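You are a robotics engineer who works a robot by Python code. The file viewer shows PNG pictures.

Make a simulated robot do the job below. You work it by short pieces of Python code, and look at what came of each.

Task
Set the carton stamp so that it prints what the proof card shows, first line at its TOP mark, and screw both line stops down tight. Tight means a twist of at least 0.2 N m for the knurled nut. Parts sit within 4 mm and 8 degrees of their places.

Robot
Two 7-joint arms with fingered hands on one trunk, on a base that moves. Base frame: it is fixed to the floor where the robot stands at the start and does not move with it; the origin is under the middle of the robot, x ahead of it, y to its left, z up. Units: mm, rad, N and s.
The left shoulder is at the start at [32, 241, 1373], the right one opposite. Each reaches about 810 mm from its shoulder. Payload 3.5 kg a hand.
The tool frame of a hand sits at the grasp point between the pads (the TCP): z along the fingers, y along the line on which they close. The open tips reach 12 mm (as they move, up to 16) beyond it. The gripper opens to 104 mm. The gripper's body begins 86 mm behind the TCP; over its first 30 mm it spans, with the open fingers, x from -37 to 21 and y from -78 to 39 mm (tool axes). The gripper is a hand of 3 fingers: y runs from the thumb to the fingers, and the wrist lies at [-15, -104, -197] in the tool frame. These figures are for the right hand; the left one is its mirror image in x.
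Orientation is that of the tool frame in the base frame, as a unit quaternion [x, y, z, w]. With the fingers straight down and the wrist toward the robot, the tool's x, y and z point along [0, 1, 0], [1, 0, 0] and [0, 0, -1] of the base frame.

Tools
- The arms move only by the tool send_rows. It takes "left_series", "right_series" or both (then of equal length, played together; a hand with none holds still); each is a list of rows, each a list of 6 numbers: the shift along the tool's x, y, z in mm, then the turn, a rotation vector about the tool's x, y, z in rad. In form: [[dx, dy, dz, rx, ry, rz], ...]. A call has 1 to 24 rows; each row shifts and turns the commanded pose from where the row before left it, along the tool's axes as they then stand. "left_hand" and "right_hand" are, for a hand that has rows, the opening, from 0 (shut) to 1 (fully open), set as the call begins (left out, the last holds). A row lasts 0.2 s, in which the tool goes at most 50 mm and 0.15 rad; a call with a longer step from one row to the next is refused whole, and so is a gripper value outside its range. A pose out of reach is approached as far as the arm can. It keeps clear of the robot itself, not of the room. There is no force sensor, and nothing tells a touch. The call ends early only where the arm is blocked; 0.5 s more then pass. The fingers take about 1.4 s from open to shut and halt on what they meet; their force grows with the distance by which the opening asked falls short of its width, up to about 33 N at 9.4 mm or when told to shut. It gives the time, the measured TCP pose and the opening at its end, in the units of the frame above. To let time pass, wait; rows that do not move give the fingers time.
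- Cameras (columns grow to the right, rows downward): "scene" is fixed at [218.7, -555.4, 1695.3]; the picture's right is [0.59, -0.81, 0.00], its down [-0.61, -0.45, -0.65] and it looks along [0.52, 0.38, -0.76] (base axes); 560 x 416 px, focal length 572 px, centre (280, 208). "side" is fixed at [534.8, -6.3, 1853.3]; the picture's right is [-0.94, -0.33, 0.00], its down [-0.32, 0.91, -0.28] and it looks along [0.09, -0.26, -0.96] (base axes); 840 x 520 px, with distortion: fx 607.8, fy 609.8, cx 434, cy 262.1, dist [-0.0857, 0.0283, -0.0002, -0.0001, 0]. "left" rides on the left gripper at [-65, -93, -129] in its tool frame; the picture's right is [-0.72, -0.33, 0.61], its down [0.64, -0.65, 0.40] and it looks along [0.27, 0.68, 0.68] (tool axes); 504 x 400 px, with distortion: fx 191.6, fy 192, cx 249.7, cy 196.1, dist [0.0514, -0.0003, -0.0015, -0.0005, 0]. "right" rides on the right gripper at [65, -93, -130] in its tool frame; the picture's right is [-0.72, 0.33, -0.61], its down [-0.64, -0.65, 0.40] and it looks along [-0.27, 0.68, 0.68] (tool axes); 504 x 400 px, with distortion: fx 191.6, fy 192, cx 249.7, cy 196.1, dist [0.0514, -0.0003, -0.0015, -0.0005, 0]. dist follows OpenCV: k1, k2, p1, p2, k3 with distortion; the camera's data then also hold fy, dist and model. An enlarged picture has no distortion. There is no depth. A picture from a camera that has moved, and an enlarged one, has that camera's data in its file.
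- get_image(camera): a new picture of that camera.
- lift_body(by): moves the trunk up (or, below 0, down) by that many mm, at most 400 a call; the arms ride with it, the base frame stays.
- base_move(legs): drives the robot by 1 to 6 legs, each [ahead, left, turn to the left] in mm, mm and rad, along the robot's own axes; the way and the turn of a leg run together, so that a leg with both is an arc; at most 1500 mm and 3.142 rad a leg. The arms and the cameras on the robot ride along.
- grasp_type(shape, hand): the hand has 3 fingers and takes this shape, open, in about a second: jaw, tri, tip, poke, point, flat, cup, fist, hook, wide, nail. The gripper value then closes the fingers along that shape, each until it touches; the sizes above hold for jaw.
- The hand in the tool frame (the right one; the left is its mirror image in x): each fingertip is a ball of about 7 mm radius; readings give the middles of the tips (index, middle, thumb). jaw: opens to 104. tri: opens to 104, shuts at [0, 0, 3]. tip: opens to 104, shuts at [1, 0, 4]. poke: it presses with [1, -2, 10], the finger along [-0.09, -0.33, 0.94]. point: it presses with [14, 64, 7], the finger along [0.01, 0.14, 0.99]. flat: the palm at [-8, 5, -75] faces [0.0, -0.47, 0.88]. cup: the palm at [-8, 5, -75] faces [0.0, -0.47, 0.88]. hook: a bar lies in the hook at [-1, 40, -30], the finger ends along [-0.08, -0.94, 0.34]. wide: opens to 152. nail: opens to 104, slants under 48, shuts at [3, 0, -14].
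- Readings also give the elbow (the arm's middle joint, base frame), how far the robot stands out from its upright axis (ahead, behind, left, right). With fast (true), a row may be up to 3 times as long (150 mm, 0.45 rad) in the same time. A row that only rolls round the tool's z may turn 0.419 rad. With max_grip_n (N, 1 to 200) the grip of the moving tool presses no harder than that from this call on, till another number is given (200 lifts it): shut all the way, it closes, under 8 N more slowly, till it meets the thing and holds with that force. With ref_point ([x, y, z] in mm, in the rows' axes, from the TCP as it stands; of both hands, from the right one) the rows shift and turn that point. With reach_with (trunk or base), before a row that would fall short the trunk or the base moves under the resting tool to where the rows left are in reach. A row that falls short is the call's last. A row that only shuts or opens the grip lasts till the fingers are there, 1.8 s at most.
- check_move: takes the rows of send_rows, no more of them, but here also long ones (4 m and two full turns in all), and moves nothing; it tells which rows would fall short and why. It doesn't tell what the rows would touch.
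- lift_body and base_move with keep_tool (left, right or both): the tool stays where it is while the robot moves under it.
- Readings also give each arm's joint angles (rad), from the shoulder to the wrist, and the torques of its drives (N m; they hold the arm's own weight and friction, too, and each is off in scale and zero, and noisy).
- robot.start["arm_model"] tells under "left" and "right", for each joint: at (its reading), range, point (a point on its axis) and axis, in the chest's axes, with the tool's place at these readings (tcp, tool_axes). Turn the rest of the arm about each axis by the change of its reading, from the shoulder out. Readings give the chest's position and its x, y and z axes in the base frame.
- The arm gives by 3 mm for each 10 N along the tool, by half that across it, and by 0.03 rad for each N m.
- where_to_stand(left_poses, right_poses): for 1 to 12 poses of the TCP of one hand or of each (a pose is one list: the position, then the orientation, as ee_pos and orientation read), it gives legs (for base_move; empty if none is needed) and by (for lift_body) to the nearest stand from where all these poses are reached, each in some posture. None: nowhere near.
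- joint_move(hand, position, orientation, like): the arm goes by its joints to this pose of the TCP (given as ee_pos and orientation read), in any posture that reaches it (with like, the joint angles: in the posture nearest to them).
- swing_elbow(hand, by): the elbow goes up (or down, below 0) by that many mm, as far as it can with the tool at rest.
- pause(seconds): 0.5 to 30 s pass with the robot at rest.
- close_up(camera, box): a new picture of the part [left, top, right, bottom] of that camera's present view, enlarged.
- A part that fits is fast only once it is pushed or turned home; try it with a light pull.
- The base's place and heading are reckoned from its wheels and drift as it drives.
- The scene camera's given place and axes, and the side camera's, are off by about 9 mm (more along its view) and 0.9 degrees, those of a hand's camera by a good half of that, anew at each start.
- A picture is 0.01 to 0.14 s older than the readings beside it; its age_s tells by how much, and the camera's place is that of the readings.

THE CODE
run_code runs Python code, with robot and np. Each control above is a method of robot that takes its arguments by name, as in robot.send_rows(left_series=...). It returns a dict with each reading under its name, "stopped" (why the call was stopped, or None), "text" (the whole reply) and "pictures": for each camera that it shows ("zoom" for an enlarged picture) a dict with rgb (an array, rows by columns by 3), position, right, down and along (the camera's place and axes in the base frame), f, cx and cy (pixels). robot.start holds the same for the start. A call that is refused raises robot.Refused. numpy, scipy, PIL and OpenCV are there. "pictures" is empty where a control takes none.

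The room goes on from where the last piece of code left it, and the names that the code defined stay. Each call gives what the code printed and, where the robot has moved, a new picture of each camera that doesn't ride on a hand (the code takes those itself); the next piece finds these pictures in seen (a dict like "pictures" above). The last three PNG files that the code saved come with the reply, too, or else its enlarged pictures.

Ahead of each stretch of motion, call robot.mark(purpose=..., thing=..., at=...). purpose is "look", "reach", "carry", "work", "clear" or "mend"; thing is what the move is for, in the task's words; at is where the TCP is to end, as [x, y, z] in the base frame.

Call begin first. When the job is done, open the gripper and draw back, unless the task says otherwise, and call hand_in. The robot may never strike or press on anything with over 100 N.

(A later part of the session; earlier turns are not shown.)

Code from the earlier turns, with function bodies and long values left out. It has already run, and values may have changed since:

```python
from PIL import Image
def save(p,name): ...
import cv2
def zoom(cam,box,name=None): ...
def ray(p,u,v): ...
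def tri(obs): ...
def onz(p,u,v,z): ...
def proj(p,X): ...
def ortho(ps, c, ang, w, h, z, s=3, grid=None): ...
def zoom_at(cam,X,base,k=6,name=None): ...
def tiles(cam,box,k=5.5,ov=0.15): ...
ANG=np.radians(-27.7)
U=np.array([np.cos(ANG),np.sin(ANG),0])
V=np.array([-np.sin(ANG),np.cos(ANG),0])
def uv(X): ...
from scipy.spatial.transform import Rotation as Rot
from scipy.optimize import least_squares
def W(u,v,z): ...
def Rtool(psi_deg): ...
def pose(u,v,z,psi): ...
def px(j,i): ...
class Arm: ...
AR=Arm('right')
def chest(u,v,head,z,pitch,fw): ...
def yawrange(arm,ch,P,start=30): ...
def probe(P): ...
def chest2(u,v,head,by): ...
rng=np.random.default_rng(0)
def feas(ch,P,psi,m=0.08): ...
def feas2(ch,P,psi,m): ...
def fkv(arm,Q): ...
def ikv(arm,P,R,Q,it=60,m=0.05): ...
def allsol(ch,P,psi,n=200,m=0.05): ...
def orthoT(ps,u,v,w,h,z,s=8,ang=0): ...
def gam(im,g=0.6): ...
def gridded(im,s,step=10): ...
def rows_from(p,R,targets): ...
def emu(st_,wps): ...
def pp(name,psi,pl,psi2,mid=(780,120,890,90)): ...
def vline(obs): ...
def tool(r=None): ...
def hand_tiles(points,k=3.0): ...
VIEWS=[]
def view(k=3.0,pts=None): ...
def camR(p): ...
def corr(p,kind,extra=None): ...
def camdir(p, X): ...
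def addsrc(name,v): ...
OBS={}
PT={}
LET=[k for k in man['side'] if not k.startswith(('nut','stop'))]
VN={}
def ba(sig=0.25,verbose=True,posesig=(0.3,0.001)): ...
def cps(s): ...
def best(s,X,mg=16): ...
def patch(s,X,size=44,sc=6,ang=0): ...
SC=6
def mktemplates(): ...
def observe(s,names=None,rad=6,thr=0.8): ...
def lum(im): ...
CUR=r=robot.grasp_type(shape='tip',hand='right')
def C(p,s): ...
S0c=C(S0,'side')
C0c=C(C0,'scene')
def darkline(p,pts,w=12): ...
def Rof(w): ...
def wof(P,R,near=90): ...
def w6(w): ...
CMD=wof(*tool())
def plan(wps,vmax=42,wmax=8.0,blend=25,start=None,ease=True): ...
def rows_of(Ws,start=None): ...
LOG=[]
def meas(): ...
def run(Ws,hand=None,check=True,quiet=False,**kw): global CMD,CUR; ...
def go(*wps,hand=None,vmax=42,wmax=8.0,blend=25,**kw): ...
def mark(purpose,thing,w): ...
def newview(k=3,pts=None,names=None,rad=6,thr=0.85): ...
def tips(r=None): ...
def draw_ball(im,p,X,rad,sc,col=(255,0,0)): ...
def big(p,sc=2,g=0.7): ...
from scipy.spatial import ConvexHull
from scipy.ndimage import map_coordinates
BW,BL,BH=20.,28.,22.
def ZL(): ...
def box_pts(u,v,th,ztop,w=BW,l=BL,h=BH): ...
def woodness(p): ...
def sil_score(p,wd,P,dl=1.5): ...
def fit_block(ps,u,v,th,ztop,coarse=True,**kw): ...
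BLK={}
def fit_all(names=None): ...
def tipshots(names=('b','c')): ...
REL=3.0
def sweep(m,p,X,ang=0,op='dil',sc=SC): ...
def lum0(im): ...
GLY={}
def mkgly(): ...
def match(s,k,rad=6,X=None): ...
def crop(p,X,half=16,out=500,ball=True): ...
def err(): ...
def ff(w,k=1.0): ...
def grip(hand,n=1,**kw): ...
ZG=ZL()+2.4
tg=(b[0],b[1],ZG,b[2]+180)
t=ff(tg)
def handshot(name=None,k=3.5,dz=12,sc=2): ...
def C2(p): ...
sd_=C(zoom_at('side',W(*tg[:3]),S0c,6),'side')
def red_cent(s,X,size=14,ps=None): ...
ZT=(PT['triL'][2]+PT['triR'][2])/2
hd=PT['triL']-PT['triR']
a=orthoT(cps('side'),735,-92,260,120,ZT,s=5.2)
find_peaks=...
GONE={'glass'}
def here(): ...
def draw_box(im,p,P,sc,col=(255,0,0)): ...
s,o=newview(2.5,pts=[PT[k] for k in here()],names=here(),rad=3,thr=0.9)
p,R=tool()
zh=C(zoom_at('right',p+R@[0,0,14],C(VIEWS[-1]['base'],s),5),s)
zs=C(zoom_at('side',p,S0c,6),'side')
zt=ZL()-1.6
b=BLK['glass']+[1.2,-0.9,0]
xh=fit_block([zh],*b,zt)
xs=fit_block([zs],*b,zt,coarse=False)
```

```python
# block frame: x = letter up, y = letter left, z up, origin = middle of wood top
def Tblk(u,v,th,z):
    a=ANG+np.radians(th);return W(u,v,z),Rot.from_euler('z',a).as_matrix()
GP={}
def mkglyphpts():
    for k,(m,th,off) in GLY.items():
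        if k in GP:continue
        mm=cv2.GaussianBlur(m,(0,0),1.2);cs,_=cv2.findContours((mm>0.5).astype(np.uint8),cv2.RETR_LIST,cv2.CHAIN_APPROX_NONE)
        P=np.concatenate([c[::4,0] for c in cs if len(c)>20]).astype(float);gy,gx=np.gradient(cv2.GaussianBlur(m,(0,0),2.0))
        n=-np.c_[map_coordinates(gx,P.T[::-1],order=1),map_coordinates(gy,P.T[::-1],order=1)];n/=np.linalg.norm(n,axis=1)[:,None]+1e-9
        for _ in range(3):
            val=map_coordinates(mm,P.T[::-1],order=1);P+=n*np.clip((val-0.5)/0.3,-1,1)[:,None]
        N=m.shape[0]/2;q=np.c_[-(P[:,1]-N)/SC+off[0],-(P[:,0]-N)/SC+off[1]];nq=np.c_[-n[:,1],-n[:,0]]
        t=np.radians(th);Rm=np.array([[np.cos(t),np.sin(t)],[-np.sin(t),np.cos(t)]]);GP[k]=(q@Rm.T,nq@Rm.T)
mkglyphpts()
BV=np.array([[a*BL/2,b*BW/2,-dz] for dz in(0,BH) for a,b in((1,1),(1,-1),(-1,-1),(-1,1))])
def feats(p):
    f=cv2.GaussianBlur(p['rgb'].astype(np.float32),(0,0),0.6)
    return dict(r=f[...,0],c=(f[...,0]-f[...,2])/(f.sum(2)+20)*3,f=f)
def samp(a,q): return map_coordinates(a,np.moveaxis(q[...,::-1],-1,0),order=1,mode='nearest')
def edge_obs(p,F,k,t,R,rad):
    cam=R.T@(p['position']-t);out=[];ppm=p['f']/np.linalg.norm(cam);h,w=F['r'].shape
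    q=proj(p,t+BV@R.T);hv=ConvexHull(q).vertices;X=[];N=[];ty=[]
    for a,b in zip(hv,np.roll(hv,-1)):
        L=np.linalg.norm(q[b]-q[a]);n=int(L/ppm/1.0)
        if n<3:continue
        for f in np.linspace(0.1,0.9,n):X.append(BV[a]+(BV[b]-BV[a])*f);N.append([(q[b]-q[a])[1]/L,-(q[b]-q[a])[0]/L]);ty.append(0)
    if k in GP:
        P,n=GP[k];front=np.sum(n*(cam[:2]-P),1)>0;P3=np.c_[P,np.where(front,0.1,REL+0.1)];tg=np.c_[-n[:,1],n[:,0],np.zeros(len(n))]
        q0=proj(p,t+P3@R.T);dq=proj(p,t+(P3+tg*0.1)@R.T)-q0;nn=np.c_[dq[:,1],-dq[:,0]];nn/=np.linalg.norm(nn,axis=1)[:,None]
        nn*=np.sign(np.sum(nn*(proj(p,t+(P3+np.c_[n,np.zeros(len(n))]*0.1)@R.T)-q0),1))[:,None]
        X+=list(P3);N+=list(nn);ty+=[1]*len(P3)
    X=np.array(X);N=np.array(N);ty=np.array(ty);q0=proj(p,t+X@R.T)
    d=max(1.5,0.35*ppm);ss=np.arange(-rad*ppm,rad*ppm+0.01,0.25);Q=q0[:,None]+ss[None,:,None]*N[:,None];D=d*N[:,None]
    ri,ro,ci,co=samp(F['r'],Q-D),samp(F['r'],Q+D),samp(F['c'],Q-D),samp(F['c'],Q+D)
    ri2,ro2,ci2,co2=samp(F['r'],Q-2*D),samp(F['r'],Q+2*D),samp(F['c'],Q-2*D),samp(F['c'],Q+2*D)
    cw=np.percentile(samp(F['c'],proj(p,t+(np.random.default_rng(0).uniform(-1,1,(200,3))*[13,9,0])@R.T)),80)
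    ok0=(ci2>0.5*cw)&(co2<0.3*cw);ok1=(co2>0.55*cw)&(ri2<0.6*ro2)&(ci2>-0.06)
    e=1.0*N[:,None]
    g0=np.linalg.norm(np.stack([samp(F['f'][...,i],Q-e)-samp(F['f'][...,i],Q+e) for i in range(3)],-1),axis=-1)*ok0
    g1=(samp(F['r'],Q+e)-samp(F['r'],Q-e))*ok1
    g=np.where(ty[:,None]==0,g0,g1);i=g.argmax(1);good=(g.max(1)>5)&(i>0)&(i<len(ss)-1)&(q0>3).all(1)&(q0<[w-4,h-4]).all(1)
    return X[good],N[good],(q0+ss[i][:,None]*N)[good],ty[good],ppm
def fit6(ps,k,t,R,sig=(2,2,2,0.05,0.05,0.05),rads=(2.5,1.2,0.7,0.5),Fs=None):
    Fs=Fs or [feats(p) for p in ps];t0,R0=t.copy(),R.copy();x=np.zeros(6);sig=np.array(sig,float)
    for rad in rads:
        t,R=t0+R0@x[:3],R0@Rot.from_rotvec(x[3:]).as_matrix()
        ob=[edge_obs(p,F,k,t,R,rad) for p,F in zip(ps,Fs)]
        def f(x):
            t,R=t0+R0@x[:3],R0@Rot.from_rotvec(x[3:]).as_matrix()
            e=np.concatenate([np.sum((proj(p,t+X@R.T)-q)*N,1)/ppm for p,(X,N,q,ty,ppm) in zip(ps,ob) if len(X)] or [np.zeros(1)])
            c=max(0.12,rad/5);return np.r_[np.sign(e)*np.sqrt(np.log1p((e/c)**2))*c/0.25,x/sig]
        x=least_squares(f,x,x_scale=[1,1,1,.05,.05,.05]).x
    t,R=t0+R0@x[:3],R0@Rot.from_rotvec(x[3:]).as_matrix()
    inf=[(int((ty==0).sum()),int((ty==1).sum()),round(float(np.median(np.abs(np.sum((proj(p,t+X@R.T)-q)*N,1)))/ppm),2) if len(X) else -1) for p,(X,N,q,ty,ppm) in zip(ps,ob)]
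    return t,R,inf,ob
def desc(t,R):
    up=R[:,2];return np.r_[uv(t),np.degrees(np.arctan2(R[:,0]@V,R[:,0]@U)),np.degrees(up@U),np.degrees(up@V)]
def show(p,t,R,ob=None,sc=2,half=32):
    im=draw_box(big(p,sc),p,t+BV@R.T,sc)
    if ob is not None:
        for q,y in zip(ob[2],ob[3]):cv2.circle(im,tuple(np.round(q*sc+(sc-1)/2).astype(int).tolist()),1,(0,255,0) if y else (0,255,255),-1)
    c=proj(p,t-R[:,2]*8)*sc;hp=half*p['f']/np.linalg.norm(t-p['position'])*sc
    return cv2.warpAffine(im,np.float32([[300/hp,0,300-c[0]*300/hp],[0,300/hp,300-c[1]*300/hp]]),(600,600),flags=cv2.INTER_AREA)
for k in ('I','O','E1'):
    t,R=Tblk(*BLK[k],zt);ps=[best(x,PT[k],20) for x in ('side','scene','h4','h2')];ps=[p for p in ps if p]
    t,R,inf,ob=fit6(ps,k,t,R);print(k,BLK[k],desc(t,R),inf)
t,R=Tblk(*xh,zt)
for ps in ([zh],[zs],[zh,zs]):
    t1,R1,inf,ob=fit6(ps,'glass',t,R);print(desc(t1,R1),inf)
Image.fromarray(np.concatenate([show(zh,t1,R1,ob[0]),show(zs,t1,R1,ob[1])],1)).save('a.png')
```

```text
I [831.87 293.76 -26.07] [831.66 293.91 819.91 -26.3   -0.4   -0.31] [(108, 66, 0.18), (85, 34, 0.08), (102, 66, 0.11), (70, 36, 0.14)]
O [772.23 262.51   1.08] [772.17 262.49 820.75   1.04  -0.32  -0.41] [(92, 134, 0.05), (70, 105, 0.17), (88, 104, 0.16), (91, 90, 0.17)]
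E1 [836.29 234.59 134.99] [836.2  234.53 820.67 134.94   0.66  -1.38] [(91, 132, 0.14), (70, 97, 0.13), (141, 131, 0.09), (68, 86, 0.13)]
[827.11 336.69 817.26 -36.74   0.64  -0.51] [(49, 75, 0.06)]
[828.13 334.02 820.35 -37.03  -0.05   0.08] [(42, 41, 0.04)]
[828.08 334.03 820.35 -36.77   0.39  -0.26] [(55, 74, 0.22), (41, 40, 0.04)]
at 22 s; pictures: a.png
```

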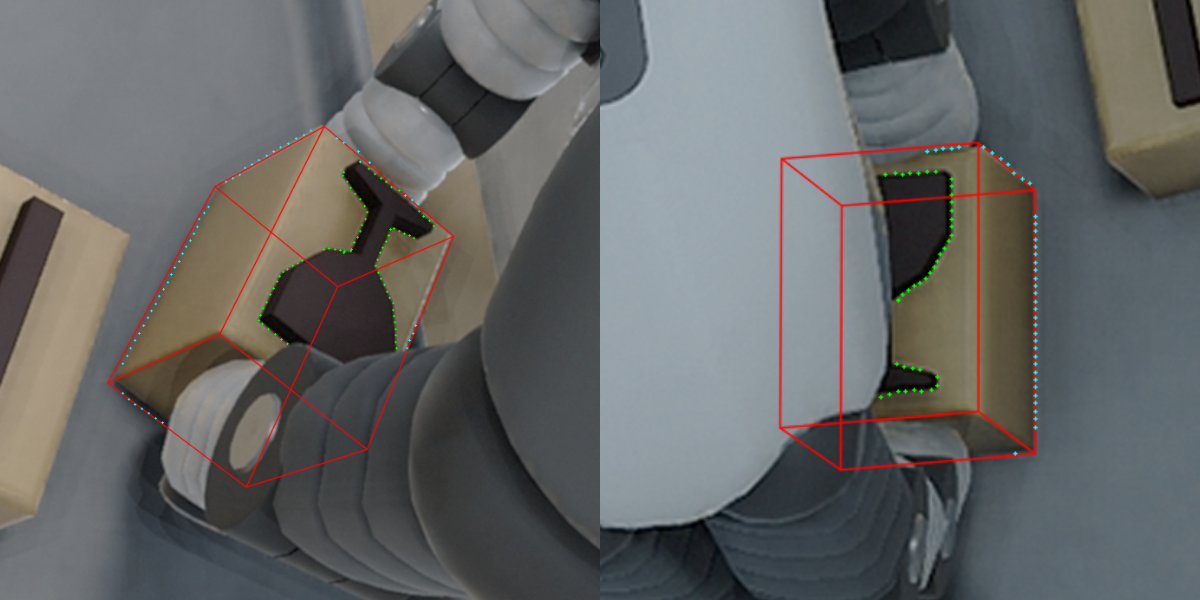

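```python
def HF():
    d=PT['triL']-PT['triR'];yaw=np.degrees(np.arctan2(d@V,d@U))-90+0.03;c=uv((PT['triL']+PT['triR'])/2);return c,yaw
def Hw(a,s,h=0):   # a: across (0 = TOP mark, + away), s: along (+ left), h over rail top -> (u,v,z)
    c,yaw=HF();t=np.radians(yaw);return np.array([c[0]+a*np.cos(t)-s*np.sin(t),c[1]+a*np.sin(t)+s*np.cos(t),c[2]+h])
def Hinv(X):
    c,yaw=HF();t=np.radians(yaw);d=np.array(X[:3])-c;return np.array([d[0]*np.cos(t)+d[1]*np.sin(t),-d[0]*np.sin(t)+d[1]*np.cos(t),d[2]])
def orthoH(ps,a,s,w,h,dz,sc): X=Hw(a,s,dz);return orthoT(ps,X[0],X[1],w,h,X[2],s=sc,ang=HF()[1])
def edges1d(prof,x0,dx,thr=1.5):
    g=np.gradient(cv2.GaussianBlur(prof[:,None],(0,0),1.5)[:,0]);return [(round(float(x0+dx*i),1),round(float(g[i]),1)) for i in find_peaks(np.abs(g),height=thr)[0]]
for s_ in ('side','scene'):
    print(s_,'cam',Hinv(uv(cps(s_)[0]['position'])))
    for a in (-19,-67):
        print(a,'left',edges1d(orthoH(cps(s_),a,112,24,10,0,10).astype(float).mean((0,2)),124,-0.1))
        if s_=='side':print(a,'right',edges1d(orthoH(cps(s_),a-9,-112,24,4,0,10).astype(float).mean((0,2)),-100,-0.1))
    print('across',edges1d(orthoH(cps(s_),-45,45,20,110,0,10).astype(float).mean((1,2)),10,-0.1,2.5))
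Image.fromarray(gridded(np.concatenate([orthoH(cps('side'),-43,-95,40,90,dz,11) for dz in (-8.5,0,9.5)],1),11,5)).save('a.png')
```

```text
side cam [-310.32  343.85  972.25]
-19 left [(123.6, -1.9), (122.9, -12.0), (121.7, 1.8), (120.8, 14.6), (117.1, 9.9), (116.4, -1.6), (112.9, -6.5), (112.4, -6.6), (111.8, 11.5), (107.5, 2.1)]
-19 right [(-105.0, -1.7), (-106.9, 1.5), (-107.5, -11.5), (-108.1, 2.9), (-110.2, 3.8), (-112.3, 12.7), (-112.9, -6.5), (-116.7, -5.6), (-120.3, -5.0)]
-67 left [(123.6, -2.2), (122.9, -14.1), (122.3, 1.7), (121.6, 2.0), (120.8, 15.5), (117.0, 13.6), (116.5, -2.8), (112.9, -8.1), (112.4, -7.9), (111.8, 15.9), (111.3, -1.9), (107.5, 1.8)]
-67 right [(-104.9, -2.0), (-106.9, 2.0), (-107.5, -14.3), (-108.0, 3.4), (-108.9, 1.8), (-110.2, 5.5), (-112.3, 15.8), (-112.9, -8.7), (-116.7, -7.4), (-119.7, 1.8), (-120.3, -6.4)]
across [(6.4, 3.8), (5.4, 8.2), (-2.9, 20.4), (-3.7, -28.0), (-5.2, -3.8), (-6.4, -3.0), (-7.0, 14.7), (-33.9, -7.2), (-34.5, 3.5), (-35.1, 9.9), (-50.9, 18.9), (-51.7, -27.6), (-53.2, -3.8), (-54.1, -3.5), (-54.7, 17.2), (-81.9, -11.2), (-82.4, 3.7), (-83.1, 13.4), (-91.4, 17.0), (-92.1, -26.9), (-95.4, -15.8), (-95.9, 3.9), (-98.2, 16.4)]
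scene cam [-324.15 -284.75  808.95]
-19 left [(119.8, 4.9), (117.1, 4.1), (116.5, 3.5), (112.8, 4.1), (112.1, -6.8), (110.1, -3.8), (108.0, -1.7), (107.3, 7.4)]
-67 left [(122.8, -1.9), (120.8, 7.4), (119.8, 4.5), (117.1, 3.6), (116.5, 4.7), (112.8, 5.8), (112.1, -10.2), (110.1, -4.1), (108.0, -1.8), (107.2, 9.0)]
across [(6.3, 5.8), (5.4, 4.5), (-2.8, 11.4), (-3.4, -11.7), (-5.4, -2.7), (-7.6, 8.4), (-35.1, 5.8), (-50.8, 9.6), (-51.4, -11.2), (-55.2, 9.0), (-82.0, -5.8), (-82.6, 2.7), (-83.1, 7.5), (-91.3, 7.2), (-91.9, -12.1), (-96.1, -11.1), (-99.7, 6.9)]
at 22 s; pictures: a.png
```

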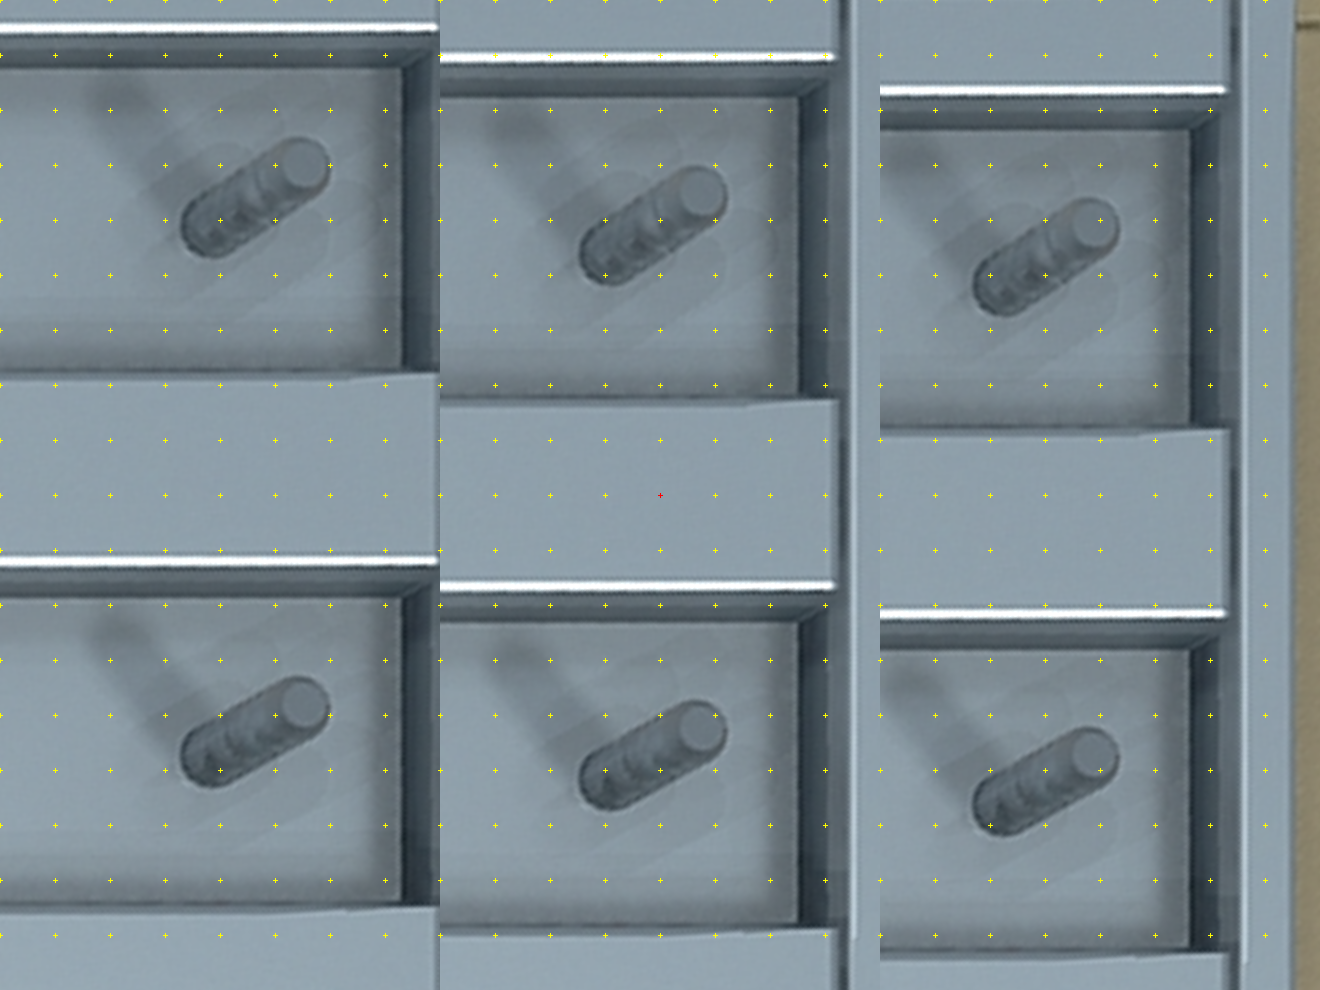

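```python
A1,A2,SW,HD=-18.95,-67.0,111.55,8.6
def slot(i): return SW-10-20*i
p,R=tool();INH=(R.T@(t1-p),R.T@R1);print(INH[0])
def tcp_for(a,s,hb,near,dyaw=0,inh=None,h=BH):
    # TCP pose that puts the held block upright with its underside hb over the rail top
    inh=inh or INH;X=Hw(a,s,hb+h);t,Rb=Tblk(X[0],X[1],HF()[1]+dyaw,X[2]);Rt=Rb@inh[1].T
    return wof(t-Rt@inh[0],Rt,near)
hv=tcp_for(A1,slot(0)-3,2.5,180);print(hv)
mark('carry','glass type',hv)
c=CMD.copy()
go((c[0],c[1],c[2]+45,c[3]),(hv[0]+8,hv[1]+90,hv[2]+22,172),(*hv[:2],hv[2]+20,*hv[3:]),hv,blend=30)
print(CUR['right_joint angles'],uv(CUR['right_elbow']))
def shots(X):
    base=robot.get_image(camera='right')['pictures']['right']
    return dict(base=base,hand=zoom_at('right',X,C2(base),4),side=zoom_at('side',X,S0c,6),scene=zoom_at('scene',X,C0c,6))
def held():
    p,R=tool();return p+R@INH[0],R@INH[1]
t,R=held();SH=shots(t-[0,0,12])
Image.fromarray(gam(SH['base']['rgb'],0.8)).resize((1008,800),Image.BICUBIC).save('a.png')
Image.fromarray(np.concatenate([show(C2(SH['hand']),t,R),show(C(SH['side'],'side'),t,R),show(C(SH['scene'],'scene'),t,R)],1)).save('b.png')
```

```text
[ 0.25 -0.61  4.35]
[764.67  10.07 908.21 180.5   -0.85  -0.19]
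t24.7 n 11 at [766.96  10.18 907.4  180.73  -0.53  -0.22] err [ 2.3   0.11 -0.81  0.23  0.32 -0.03] w 17.1 [-0.8, 17.2, 5.3] [0.6, -19.9, 3.7]
[-0.972, 0.733, 1.115, 1.801, 1.669, -1.99, -2.274] [ 653.57 -150.09 1122.  ]
at 25 s; pictures: scene, side, a.png, b.png
```

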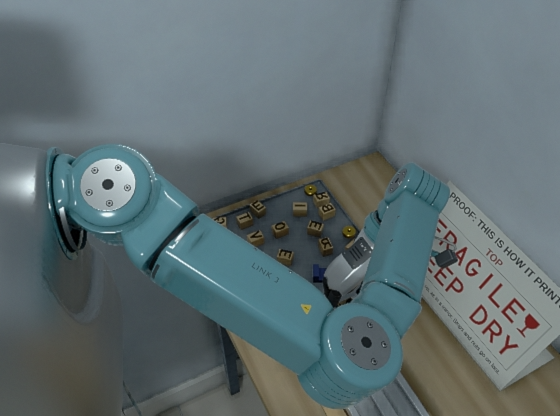

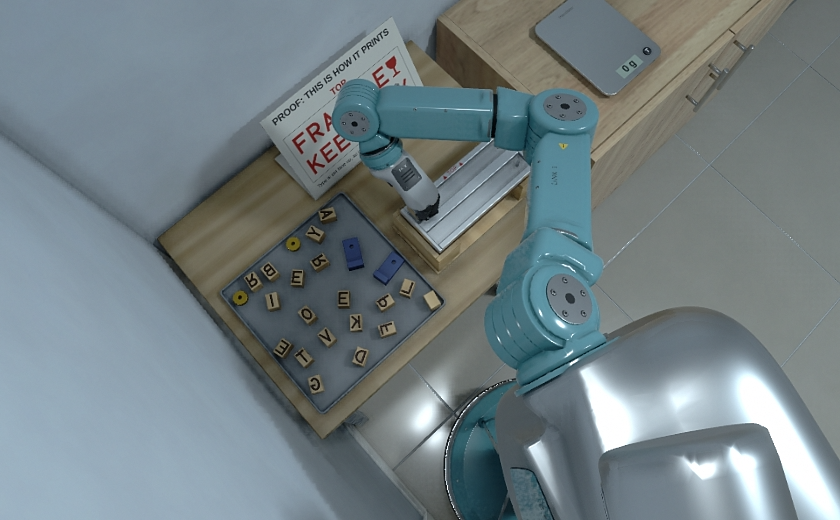

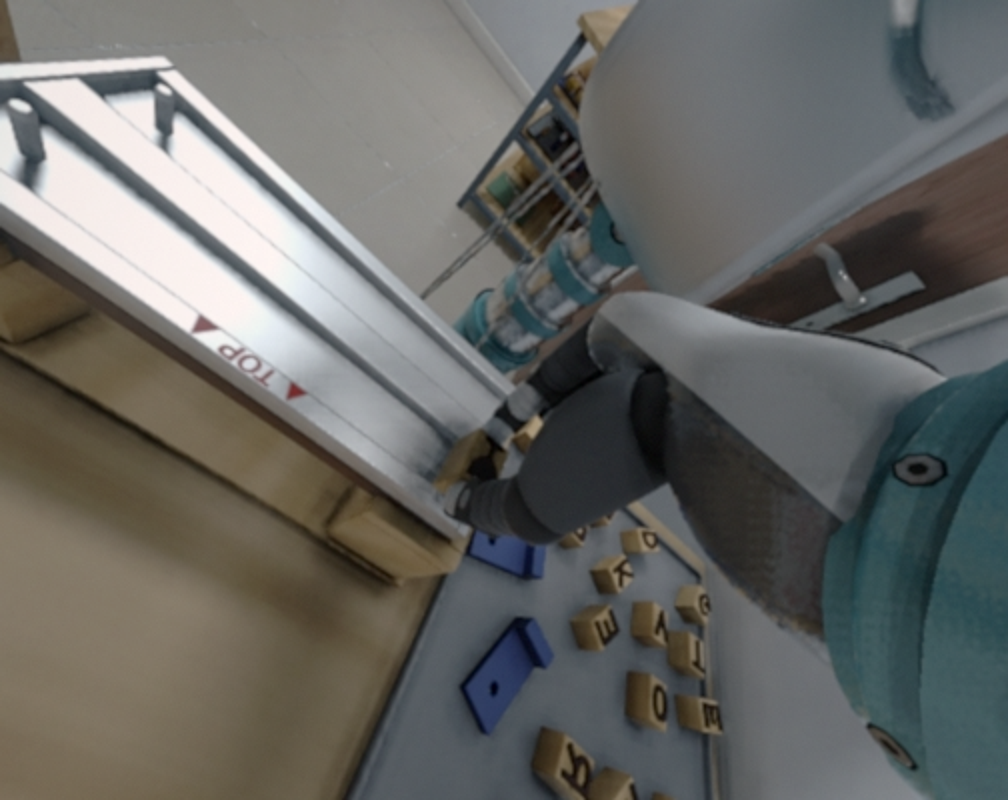

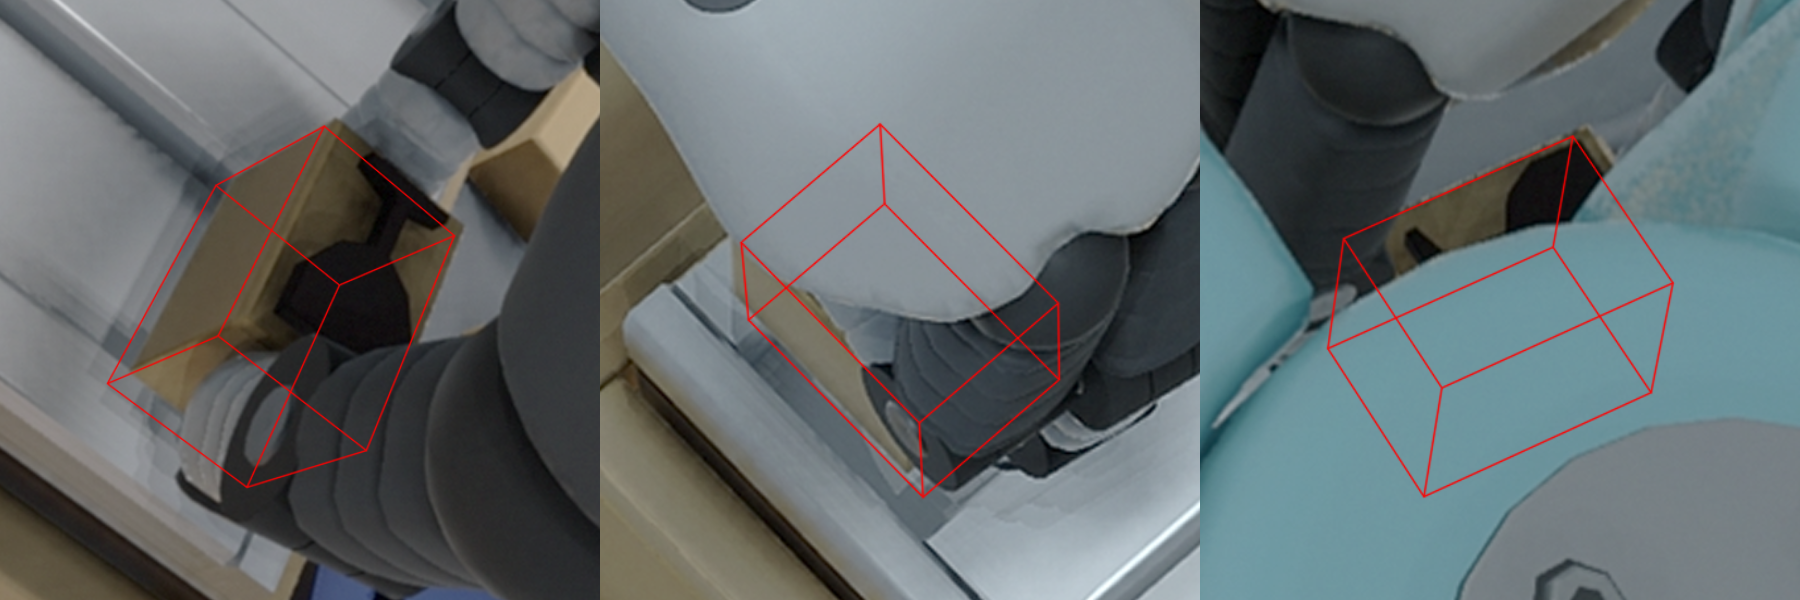

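```python
def virt(p,half=0.24,n=600,c=(-0.02,0.27)):
    g=(np.mgrid[:n,:n]-n/2)*2*half/n;x=g[1]+c[0];y=g[0]+c[1]
    return cv2.remap(np.ascontiguousarray(p['rgb']),(p['cx']+p['f']*x).astype(np.float32),(p['cy']+p['f']*y).astype(np.float32),cv2.INTER_CUBIC)
a,b=gam(virt(zh,c=(-0.04,0.17))),gam(virt(SH['hand'],c=(-0.04,0.17)))
Image.fromarray(np.concatenate([gridded(a,10,5),gridded(b,10,5)],1)).save('a.png')
print(zh['f'],zh['cx'],zh['cy'],SH['hand']['f'],SH['hand']['cx'],SH['hand']['cy'])
for v in VIEWS+[dict(base=SH['base'],tool=tool())]:
    p,R=v['tool'];print(R.T@(v['base']['position']-p),np.degrees(Rot.from_matrix(R.T@camR(v['base'])).as_rotvec()))
```

```text
955.6 319.5 15.3 765.6 317.3 44.2
[  64.33  -94.38 -130.46] [-38.89  48.09 134.26]
[  65.03  -92.82 -128.35] [-38.83  48.08 134.25]
[  63.67  -94.08 -128.76] [-38.83  48.04 134.42]
[  64.69  -93.23 -129.82] [-38.82  47.89 134.43]
[  65.71  -93.01 -129.15] [-38.74  48.08 134.38]
[  65.77  -92.39 -131.19] [-38.94  47.84 134.51]
at 25 s; pictures: a.png
```

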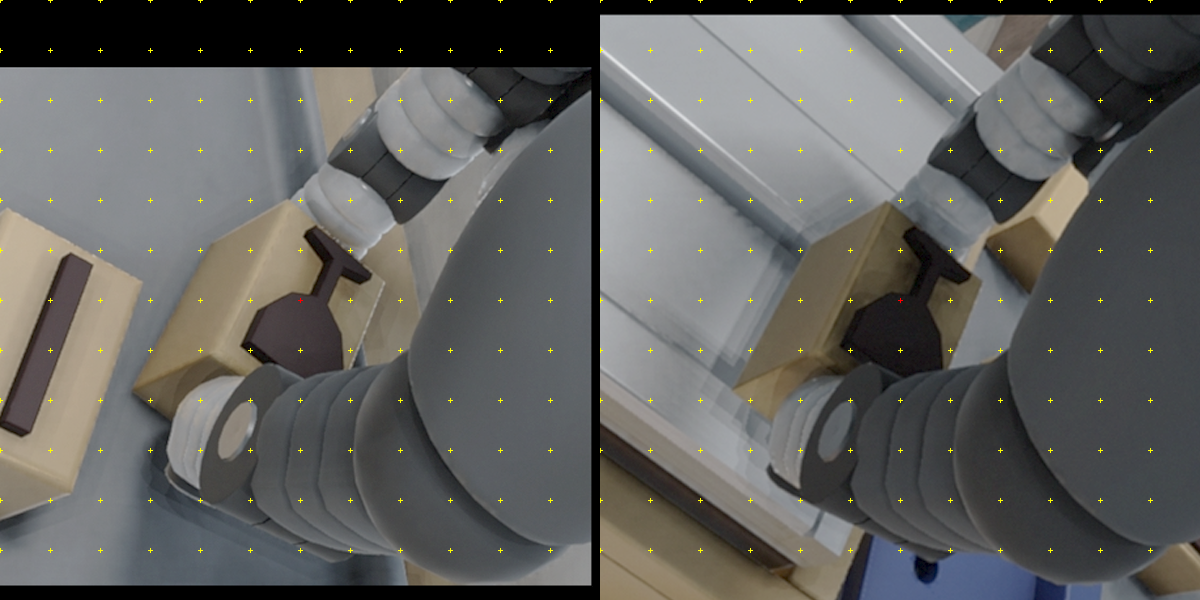

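```python
def obs_tri(s):
    out=[]
    for nm in ('triL','triR'):
        p=best(s,PT[nm],6)
        if p is None:continue
        X=PT[nm]
        for it in range(2):X,a=red_cent(s,X,12,[p])
        if 22<a<40:OBS[(s,nm)]=camdir(p,X);out.append((nm,round(a),(X-PT[nm])[:2].round(2)))
    return out
s,o=newview(3,pts=[PT[k] for k in here()+['triL','triR']],names=here(),rad=5,thr=0.9);print(s,o,obs_tri(s))
_=ba(sig=0.12,posesig=(0.7,0.002));print({k:(v[:3],np.degrees(v[3:])) for k,v in VN.items()})
cm={'h2':LOG[0][0],'h3':LOG[1][0],'h4':LOG[3][0],'h5':LOG[4][0]}
for i,v in enumerate(VIEWS):
    s='h%d'%i;c=C(v['base'],s);p,R=v['tool'];a=R.T@(c['position']-p)
    line=[s,'read',a,np.degrees(Rot.from_matrix(R.T@camR(c)).as_rotvec())]
    if s in cm:R=Rof(cm[s]);line+=['cmd',R.T@(c['position']-W(*cm[s][:3])),np.degrees(Rot.from_matrix(R.T@camR(c)).as_rotvec())]
    print(*line)
print(uv(PT['triL']),uv(PT['triR']))
```

```text
h5 {'O': 0.89, 'T': 0.82, 'V': 0.84, 'E2': 0.94, 'K': 0.91, 'P': 0.38, 'E3': 0.83, 'G': 0.82, 'D': 0.87, 'F': 0.01} [('triL', 32, array([-2.87,  1.46])), ('triR', 25, array([-2.9 ,  1.31]))]
{'h0': (18, 0.06), 'h1': (21, 0.08), 'h2': (12, 0.07), 'h3': (12, 0.05), 'h4': (10, 0.06), 'h5': (4, 0.05), 'scene': (25, 0.08), 'side': (25, 0.05)} worst [(('scene', 'E2'), 0.2), (('h1', 'nut1'), 0.2), (('h1', 'A'), 0.2), (('scene', 'E1'), 0.2)]
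side [-1.34 10.59 -1.34] [ 0.8   0.25 -1.06] sd [2.17 2.33 4.21] [0.11 0.12 0.15]
scene [ 4.67 -8.04 16.1 ] [ 0.56 -0.16 -0.15] sd [1.9  2.73 3.57] [0.05 0.11 0.13]
hand [-0.31  2.55 -2.68] [-0.43  0.49 -0.39] sd [2.43 1.66 2.7 ] [0.11 0.09 0.12]
letter z 822.2606752229112 sd 3.9972726516168144 O [771.96 261.79 822.23] [0.52 0.52 4.  ]
{'h0': (array([-0.19, -0.18,  0.33]), array([-0.  ,  0.05,  0.02])), 'h1': (array([ 0.63,  0.54, -0.69]), array([-0.08, -0.01, -0.02])), 'h2': (array([ 0.17, -1.46,  0.15]), array([ 0.  , -0.01,  0.02])), 'h3': (array([ 0.09,  0.04, -0.07]), array([0.02, 0.  , 0.02])), 'h4': (array([-0.21,  0.33, -0.26]), array([-0.05,  0.05, -0.06])), 'h5': (array([-0.47,  0.41,  0.41]), array([ 0.06, -0.04, -0.01]))}
h0 read [  63.79  -97.7  -130.78] [-39.83  47.64 134.09]
h1 read [  63.71  -97.04 -129.57] [-39.73  47.51 134.09]
h2 read [  63.75  -96.57 -129.94] [-39.69  47.57 134.26] cmd [  64.56  -96.2  -128.8 ] [-39.65  47.27 134.34]
h3 read [  63.92  -96.87 -130.51] [-39.68  47.45 134.25] cmd [  63.49  -95.88 -128.67] [-39.82  47.71 134.14]
h4 read [  65.02  -97.06 -129.65] [-39.72  47.54 134.17] cmd [  64.45  -96.21 -129.13] [-39.82  47.18 134.11]
h5 read [  65.05  -96.13 -131.06] [-39.74  47.4  134.29] cmd [  64.65  -99.4  -129.63] [-39.78  47.82 133.98]
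[783.61 -69.7  879.73] [ 784.09 -107.82  879.73]
at 25 s; pictures: 744_zoom.png, 745_zoom.png, 746_zoom.png
```

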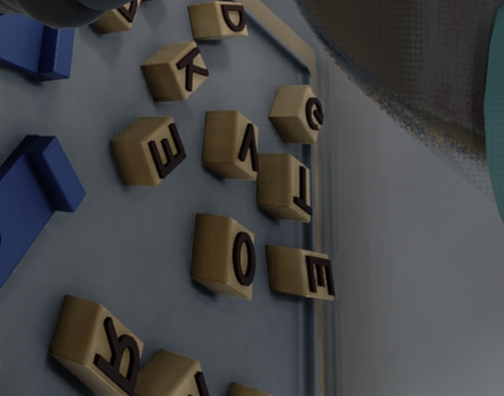

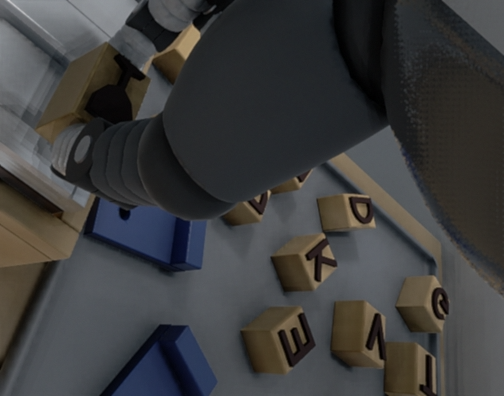

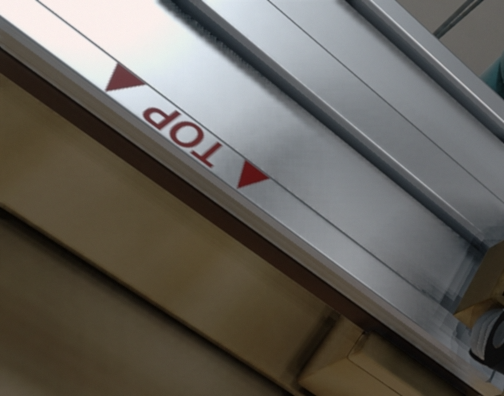

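```python
INC=(camR(zh).T@(t1-zh['position']),camR(zh).T@R1)
def held_c(c): return c['position']+camR(c)@INC[0],camR(c)@INC[1]
def hdesc(t,R):
    d=desc(t,R);B=np.array([Hinv(uv(x)) for x in t+BV[4:]@R.T]);c=B.mean(0)
    return np.r_[c,d[3]-HF()[1],d[4],d[5]]   # underside middle a,s,h ; yaw, tilts
zc=C(SH['hand'],'h5');t,R=held_c(zc);print(hdesc(t,R))
def draw_holder(im,p,sc,s0=-111.55,s1=111.55):
    for a,h,col in [(6.3,0,0),(-4.3,0,0),(-33.65,0,0),(-52.3,0,0),(-81.7,0,0),(-92.5,0,0),(-4.3,-HD,1),(-33.65,-HD,1),(-52.3,-HD,1),(-81.7,-HD,1)]:
        for s in np.arange(s0,s1,8):
            P=np.array([W(*Hw(a,s,h)),W(*Hw(a,min(s+4,s1),h))])
            if ((P-p['position'])@p['along']<20).any():continue
            q=np.round((proj(p,P)*sc+(sc-1)/2)*16).astype(np.int32);cv2.line(im,tuple(q[0].tolist()),tuple(q[1].tolist()),[(0,255,0),(255,0,255)][col],1,cv2.LINE_AA,4)
    return im
im=draw_holder(draw_box(big(zc,2),zc,t+BV@R.T,2),zc,2);Image.fromarray(im).save('a.png')
o=orthoH(cps('h5'),-43,50,140,115,0,8).copy()
for a in (6.3,-4.3,-33.65,-52.3,-81.7,-92.5):
    y=int(round(460-(a+43)*8))
    for x in range(0,1120,80):cv2.line(o,(x,y),(x+20,y),(0,255,0),1)
Image.fromarray(o).save('b.png')
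for ss in (60,30,0,-40):print(ss,edges1d(orthoH(cps('h5'),-45,ss,16,110,0,10).astype(float).mean((1,2)),10,-0.1,1.2))
print(Hinv(uv(zc['position'])))
```

```text
[-14.81  98.73   2.76   0.09   0.25  -0.02]
60 [(8.3, 3.5), (6.6, -1.2), (6.0, 12.1), (5.4, -3.0), (-2.5, -8.3), (-3.2, 8.5), (-26.3, -1.5), (-27.7, -7.8), (-28.6, 1.3), (-31.5, 3.6), (-34.1, 9.8), (-34.9, -7.2), (-50.4, -4.2), (-51.2, 4.9), (-73.3, -4.7), (-78.8, 2.3), (-81.6, 10.4), (-82.7, -9.1), (-91.3, -4.5)]
30 [(8.3, 4.5), (6.5, -2.3), (5.9, 10.1), (5.3, -2.2), (-2.6, -7.1), (-3.2, 8.9), (-26.4, -1.7), (-27.7, -8.8), (-28.6, 1.4), (-31.6, 4.0), (-34.2, 10.5), (-34.9, -6.5), (-50.5, -6.0), (-51.2, 7.5), (-70.1, -1.6), (-71.2, -1.3), (-73.4, -5.2), (-78.9, 2.7), (-81.8, 10.9), (-82.8, -8.5), (-90.9, -4.8)]
0 [(8.2, 4.6), (6.4, -2.1), (5.8, 13.7), (5.1, -12.6), (4.1, 8.2), (1.6, -3.2), (0.5, 3.2), (-0.9, -1.7), (-2.0, 9.2), (-2.7, -15.5), (-3.3, 16.7), (-24.4, -5.4), (-26.6, -1.6), (-27.7, -4.9), (-29.3, 1.2), (-31.6, 4.4), (-34.4, 12.8), (-50.6, -11.1), (-51.3, 10.8), (-70.0, -2.1), (-73.4, -4.6), (-79.0, 1.4), (-81.8, 4.9), (-91.0, -2.0)]
-40 [(8.1, 2.7), (5.6, 21.5), (-2.8, -16.5), (-3.4, 16.6), (-25.1, -3.4), (-27.1, -3.9), (-34.3, 7.2), (-50.1, -1.7), (-51.9, 1.7), (-69.4, -1.5), (-73.6, -3.9), (-81.8, 5.1), (-91.2, -3.8)]
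[ 79.29  33.6  159.37]
at 25 s; pictures: a.png, b.png
```

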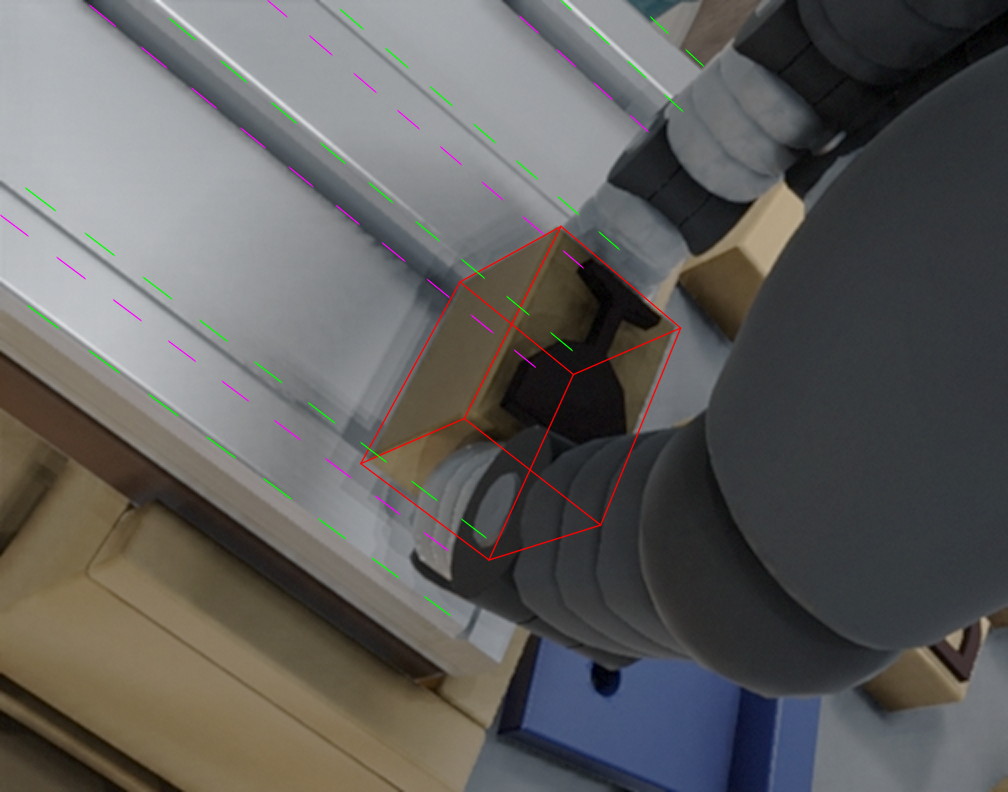

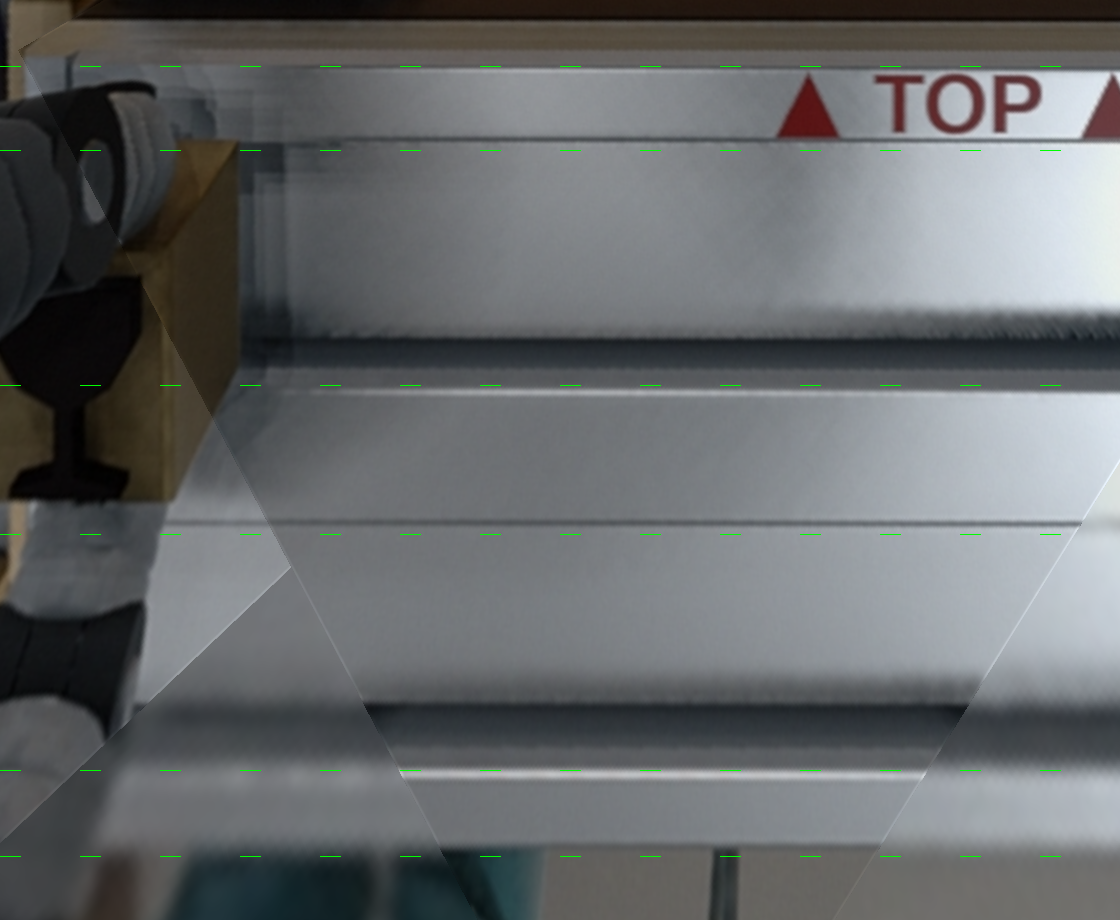

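```python
def chest_now(r=None):
    r=r or CUR;return np.array(r['chest position']),Rot.from_matrix(np.array(r['chest axes']).T).as_matrix()
def selfmotion(w,q,n=40,step=0.04):
    pc,Rc=chest_now();P=Rc.T@(W(*w[:3])-pc);Rr=Rc.T@Rof(w);q,ok=AR.ik(P,Rr,q,100,0.0);out=[]
    if not ok:return []
    for sg in (-1,1):
        qq=q.copy();prev=None;L=[]
        for i in range(n):
            pp_,RR,ps,ax=AR.fk(qq);J=np.r_[np.cross(ax,pp_-ps).T/300,ax.T];nv=np.linalg.svd(J)[2][-1]
            nv=nv*(np.sign(nv@prev) if prev is not None else sg*np.sign(nv[1]));prev=nv
            qq,ok=AR.ik(P,Rr,qq+nv*step*3,20,-1.0);L.append((qq.copy(),uv(pc+Rc@AR.fk(qq)[2][3])))
        out=L[::-1]+out if sg<0 else out+L
    return out
print(CUR['text'][-900:])
for q,e in selfmotion(CMD,np.array(CUR['right_joint angles']),n=14)[8::2]:print(q,e.round())
print()
for q,e in selfmotion(w6((717,-130,900,181)),np.array(CUR['right_joint angles']),n=14)[8::2]:print(q,e.round())
```

```text
.4], [0.0, -58.9, 2.2]]
left_joint angles: [-0.133, 0.11, -0.321, 0.401, -0.023, -0.511, 0.585]
left_joint torques: [-1.76, 1.34, -0.13, 0.07, -0.01, -0.25, 0.05]
left_elbow: [64.7, 153.5, 934.6]
right_ee_pos: [683.8, -347.5, 907.4]
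right_orientation: [-0.523, 0.853, -0.003, 0.004]
right_grip_width: 17.1
right_shape: tip
right_fingertips: [[-0.8, 17.2, 5.3], [-8.4, -3.0, -58.9], [0.6, -19.9, 3.7]]
right_joint angles: [-0.972, 0.733, 1.115, 1.801, 1.669, -1.99, -2.274]
right_joint torques: [-2.75, 5.38, 5.23, 2.17, 0.41, -0.38, 0.13]
right_elbow: [508.9, -436.7, 1122.0]
right joints allow a turn about the tool's z of: [2.967, -1.047]
trunk travel left (down, up): [-328.0, 426.0]
robot x, y, heading: [252.7, -39.3, 0.821]
stands out: [240.0, 240.0, 324.0, 681.0]
chest position: [277.7, -9.9, 1234.4]
chest axes: [[0.6787, 0.7267, -0.106], [-0.7308, 0.6826, 0.0001], [0.0724, 0.0774, 0.9944]]
[-0.53  0.56  1.18  1.82  1.34 -2.4  -2.29] [ 628. -102. 1031.]
[-0.67  0.61  1.15  1.82  1.46 -2.27 -2.26] [ 634. -124. 1058.]
[-0.82  0.67  1.13  1.82  1.57 -2.13 -2.25] [ 642. -142. 1089.]
[-1.05  0.75  1.11  1.82  1.71 -1.91 -2.27] [ 657. -158. 1140.]
[-1.22  0.81  1.12  1.82  1.8  -1.78 -2.3 ] [ 668. -161. 1173.]
[-1.38  0.86  1.14  1.82  1.89 -1.65 -2.33] [ 679. -158. 1206.]
[-1.56  0.91  1.17  1.82  1.98 -1.53 -2.38] [ 690. -150. 1236.]
[-1.73  0.95  1.21  1.82  2.07 -1.42 -2.43] [ 700. -138. 1263.]
[-1.91  0.99  1.27  1.82  2.17 -1.32 -2.49] [ 710. -123. 1286.]
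[-2.09  1.02  1.33  1.82  2.26 -1.24 -2.56] [ 719. -106. 1306.]
at 25 s; pictures: none, as the robot has not moved
```

```python
def chest3(by,u=241.9,v=82.6,head=74.75):
    fw=np.interp(-by,[-100,0,140,250],[5,13,39,62]);pt=np.interp(-by,[-100,0,140,250],[0.5,1.9,6.1,10])
    return chest(u,v,head,1373.5+by,pt,fw)
print(chest3(-140)[0],chest_now()[0])
def margins(ch,w,n=150,branch=None):
    pc,Rc=ch;Q=rng.uniform(AR.rng[:,0],AR.rng[:,1],(n,7));Q[:,5]=-np.abs(Q[:,5]);Q[:,1]=np.abs(Q[:,1])*0.7
    Q,ok,ps=ikv(AR,Rc.T@(W(*w[:3])-pc),Rc.T@Rof(w),Q,m=0.0,it=50);Q=Q[ok&(Q[:,5]<0)];out={}
    if len(Q)==0:return None
    q=Q[:,None]+0
    for nm,sel in (('back',(Q[:,0]<0.2)&(Q[:,2]>0.2)),('front',(Q[:,2]<0.2)&(Q[:,1]>0.5))):
        if sel.any():
            Qs=Q[sel];mg=np.minimum(Qs-AR.rng[:,0],AR.rng[:,1]-Qs).min(1);i=mg.argmax();out[nm]=(round(float(mg[i]),2),Qs[i].round(1).tolist())
    return out
for by in (-140,-60,20):
    for i in (0,3,6):
        X=Hw(A1,slot(i),18);print(by,i,margins(chest3(by),(*X,181),300))
for i in (0,3,6):
    X=Hw(A1,slot(i),18);print(i,robot.check_move(right_series=rows_of([w6((*X[:2],925,181)),w6((*X,181))]))['text'][:200])
```

```text
[ 279.15  -10.77 1233.5 ] [ 277.7   -9.9 1234.4]
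-140 0 {'back': (0.11, [-1.0, 0.8, 1.1, 1.8, 1.7, -1.9, -2.3]), 'front': (0.45, [1.1, 2.1, -1.9, 1.8, 2.2, -1.2, -2.5])}
-140 3 {'back': (0.05, [-1.1, 0.7, 1.1, 1.7, 1.6, -2.0, -2.5]), 'front': (0.33, [1.3, 2.2, -2.0, 1.7, 2.1, -1.4, -2.6])}
-140 6 {'back': (0.01, [-1.1, 0.6, 1.2, 1.6, 1.6, -2.0, -2.7]), 'front': (0.29, [-0.9, 2.0, -1.3, 1.6, -2.6, -1.1, 2.3])}
-60 0 {'back': (0.24, [-0.9, 0.8, 0.8, 1.6, 1.6, -1.8, -2.4]), 'front': (0.39, [1.2, 1.9, -2.2, 1.6, 2.3, -1.1, -2.6])}
-60 3 {'back': (0.18, [-1.0, 0.7, 0.9, 1.6, 1.5, -1.8, -2.5]), 'front': (0.23, [1.9, 2.3, -2.3, 1.6, 1.8, -1.5, -2.6])}
-60 6 {'back': (0.14, [-1.0, 0.6, 1.0, 1.5, 1.4, -1.9, -2.7]), 'front': (0.24, [1.8, 2.3, -2.3, 1.5, 1.8, -1.5, -2.7])}
20 0 {'back': (0.42, [-0.7, 0.9, 0.4, 1.4, 1.6, -1.6, -2.5]), 'front': (0.24, [-0.9, 1.1, 0.2, 1.4, 2.0, -1.2, -2.5])}
20 3 {'back': (0.35, [-0.8, 0.7, 0.6, 1.3, 1.4, -1.7, -2.6]), 'front': (0.1, [2.4, 2.5, -2.5, 1.3, 1.4, -1.7, -2.7])}
20 6 {'back': (0.2, [-0.9, 0.8, 0.6, 1.2, 1.5, -1.6, -2.8]), 'front': (0.12, [2.3, 2.4, -2.4, 1.2, 1.4, -1.7, -2.8])}
0 every row is in reach
right fingertips at the last pose, as now bent (base frame): [[667.0, -337.0, 892.0], [688.0, -338.0, 956.0], [700.0, -353.0, 894.0]]
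3 every row is in reach
right fingertips at the last pose, as now bent (base frame): [[640.0, -390.0, 892.0], [661.0, -392.0, 956.0], [673.0, -407.0, 894.0]]
6 right hand would fall short: row 1 (row 1: joint 1, 6 at its end (1 is at the shoulder); short by 30.0 mm and 0.0 rad; another posture of the arm reaches the last pose; with reach_with the robot looks
at 25 s; pictures: scene, side
```

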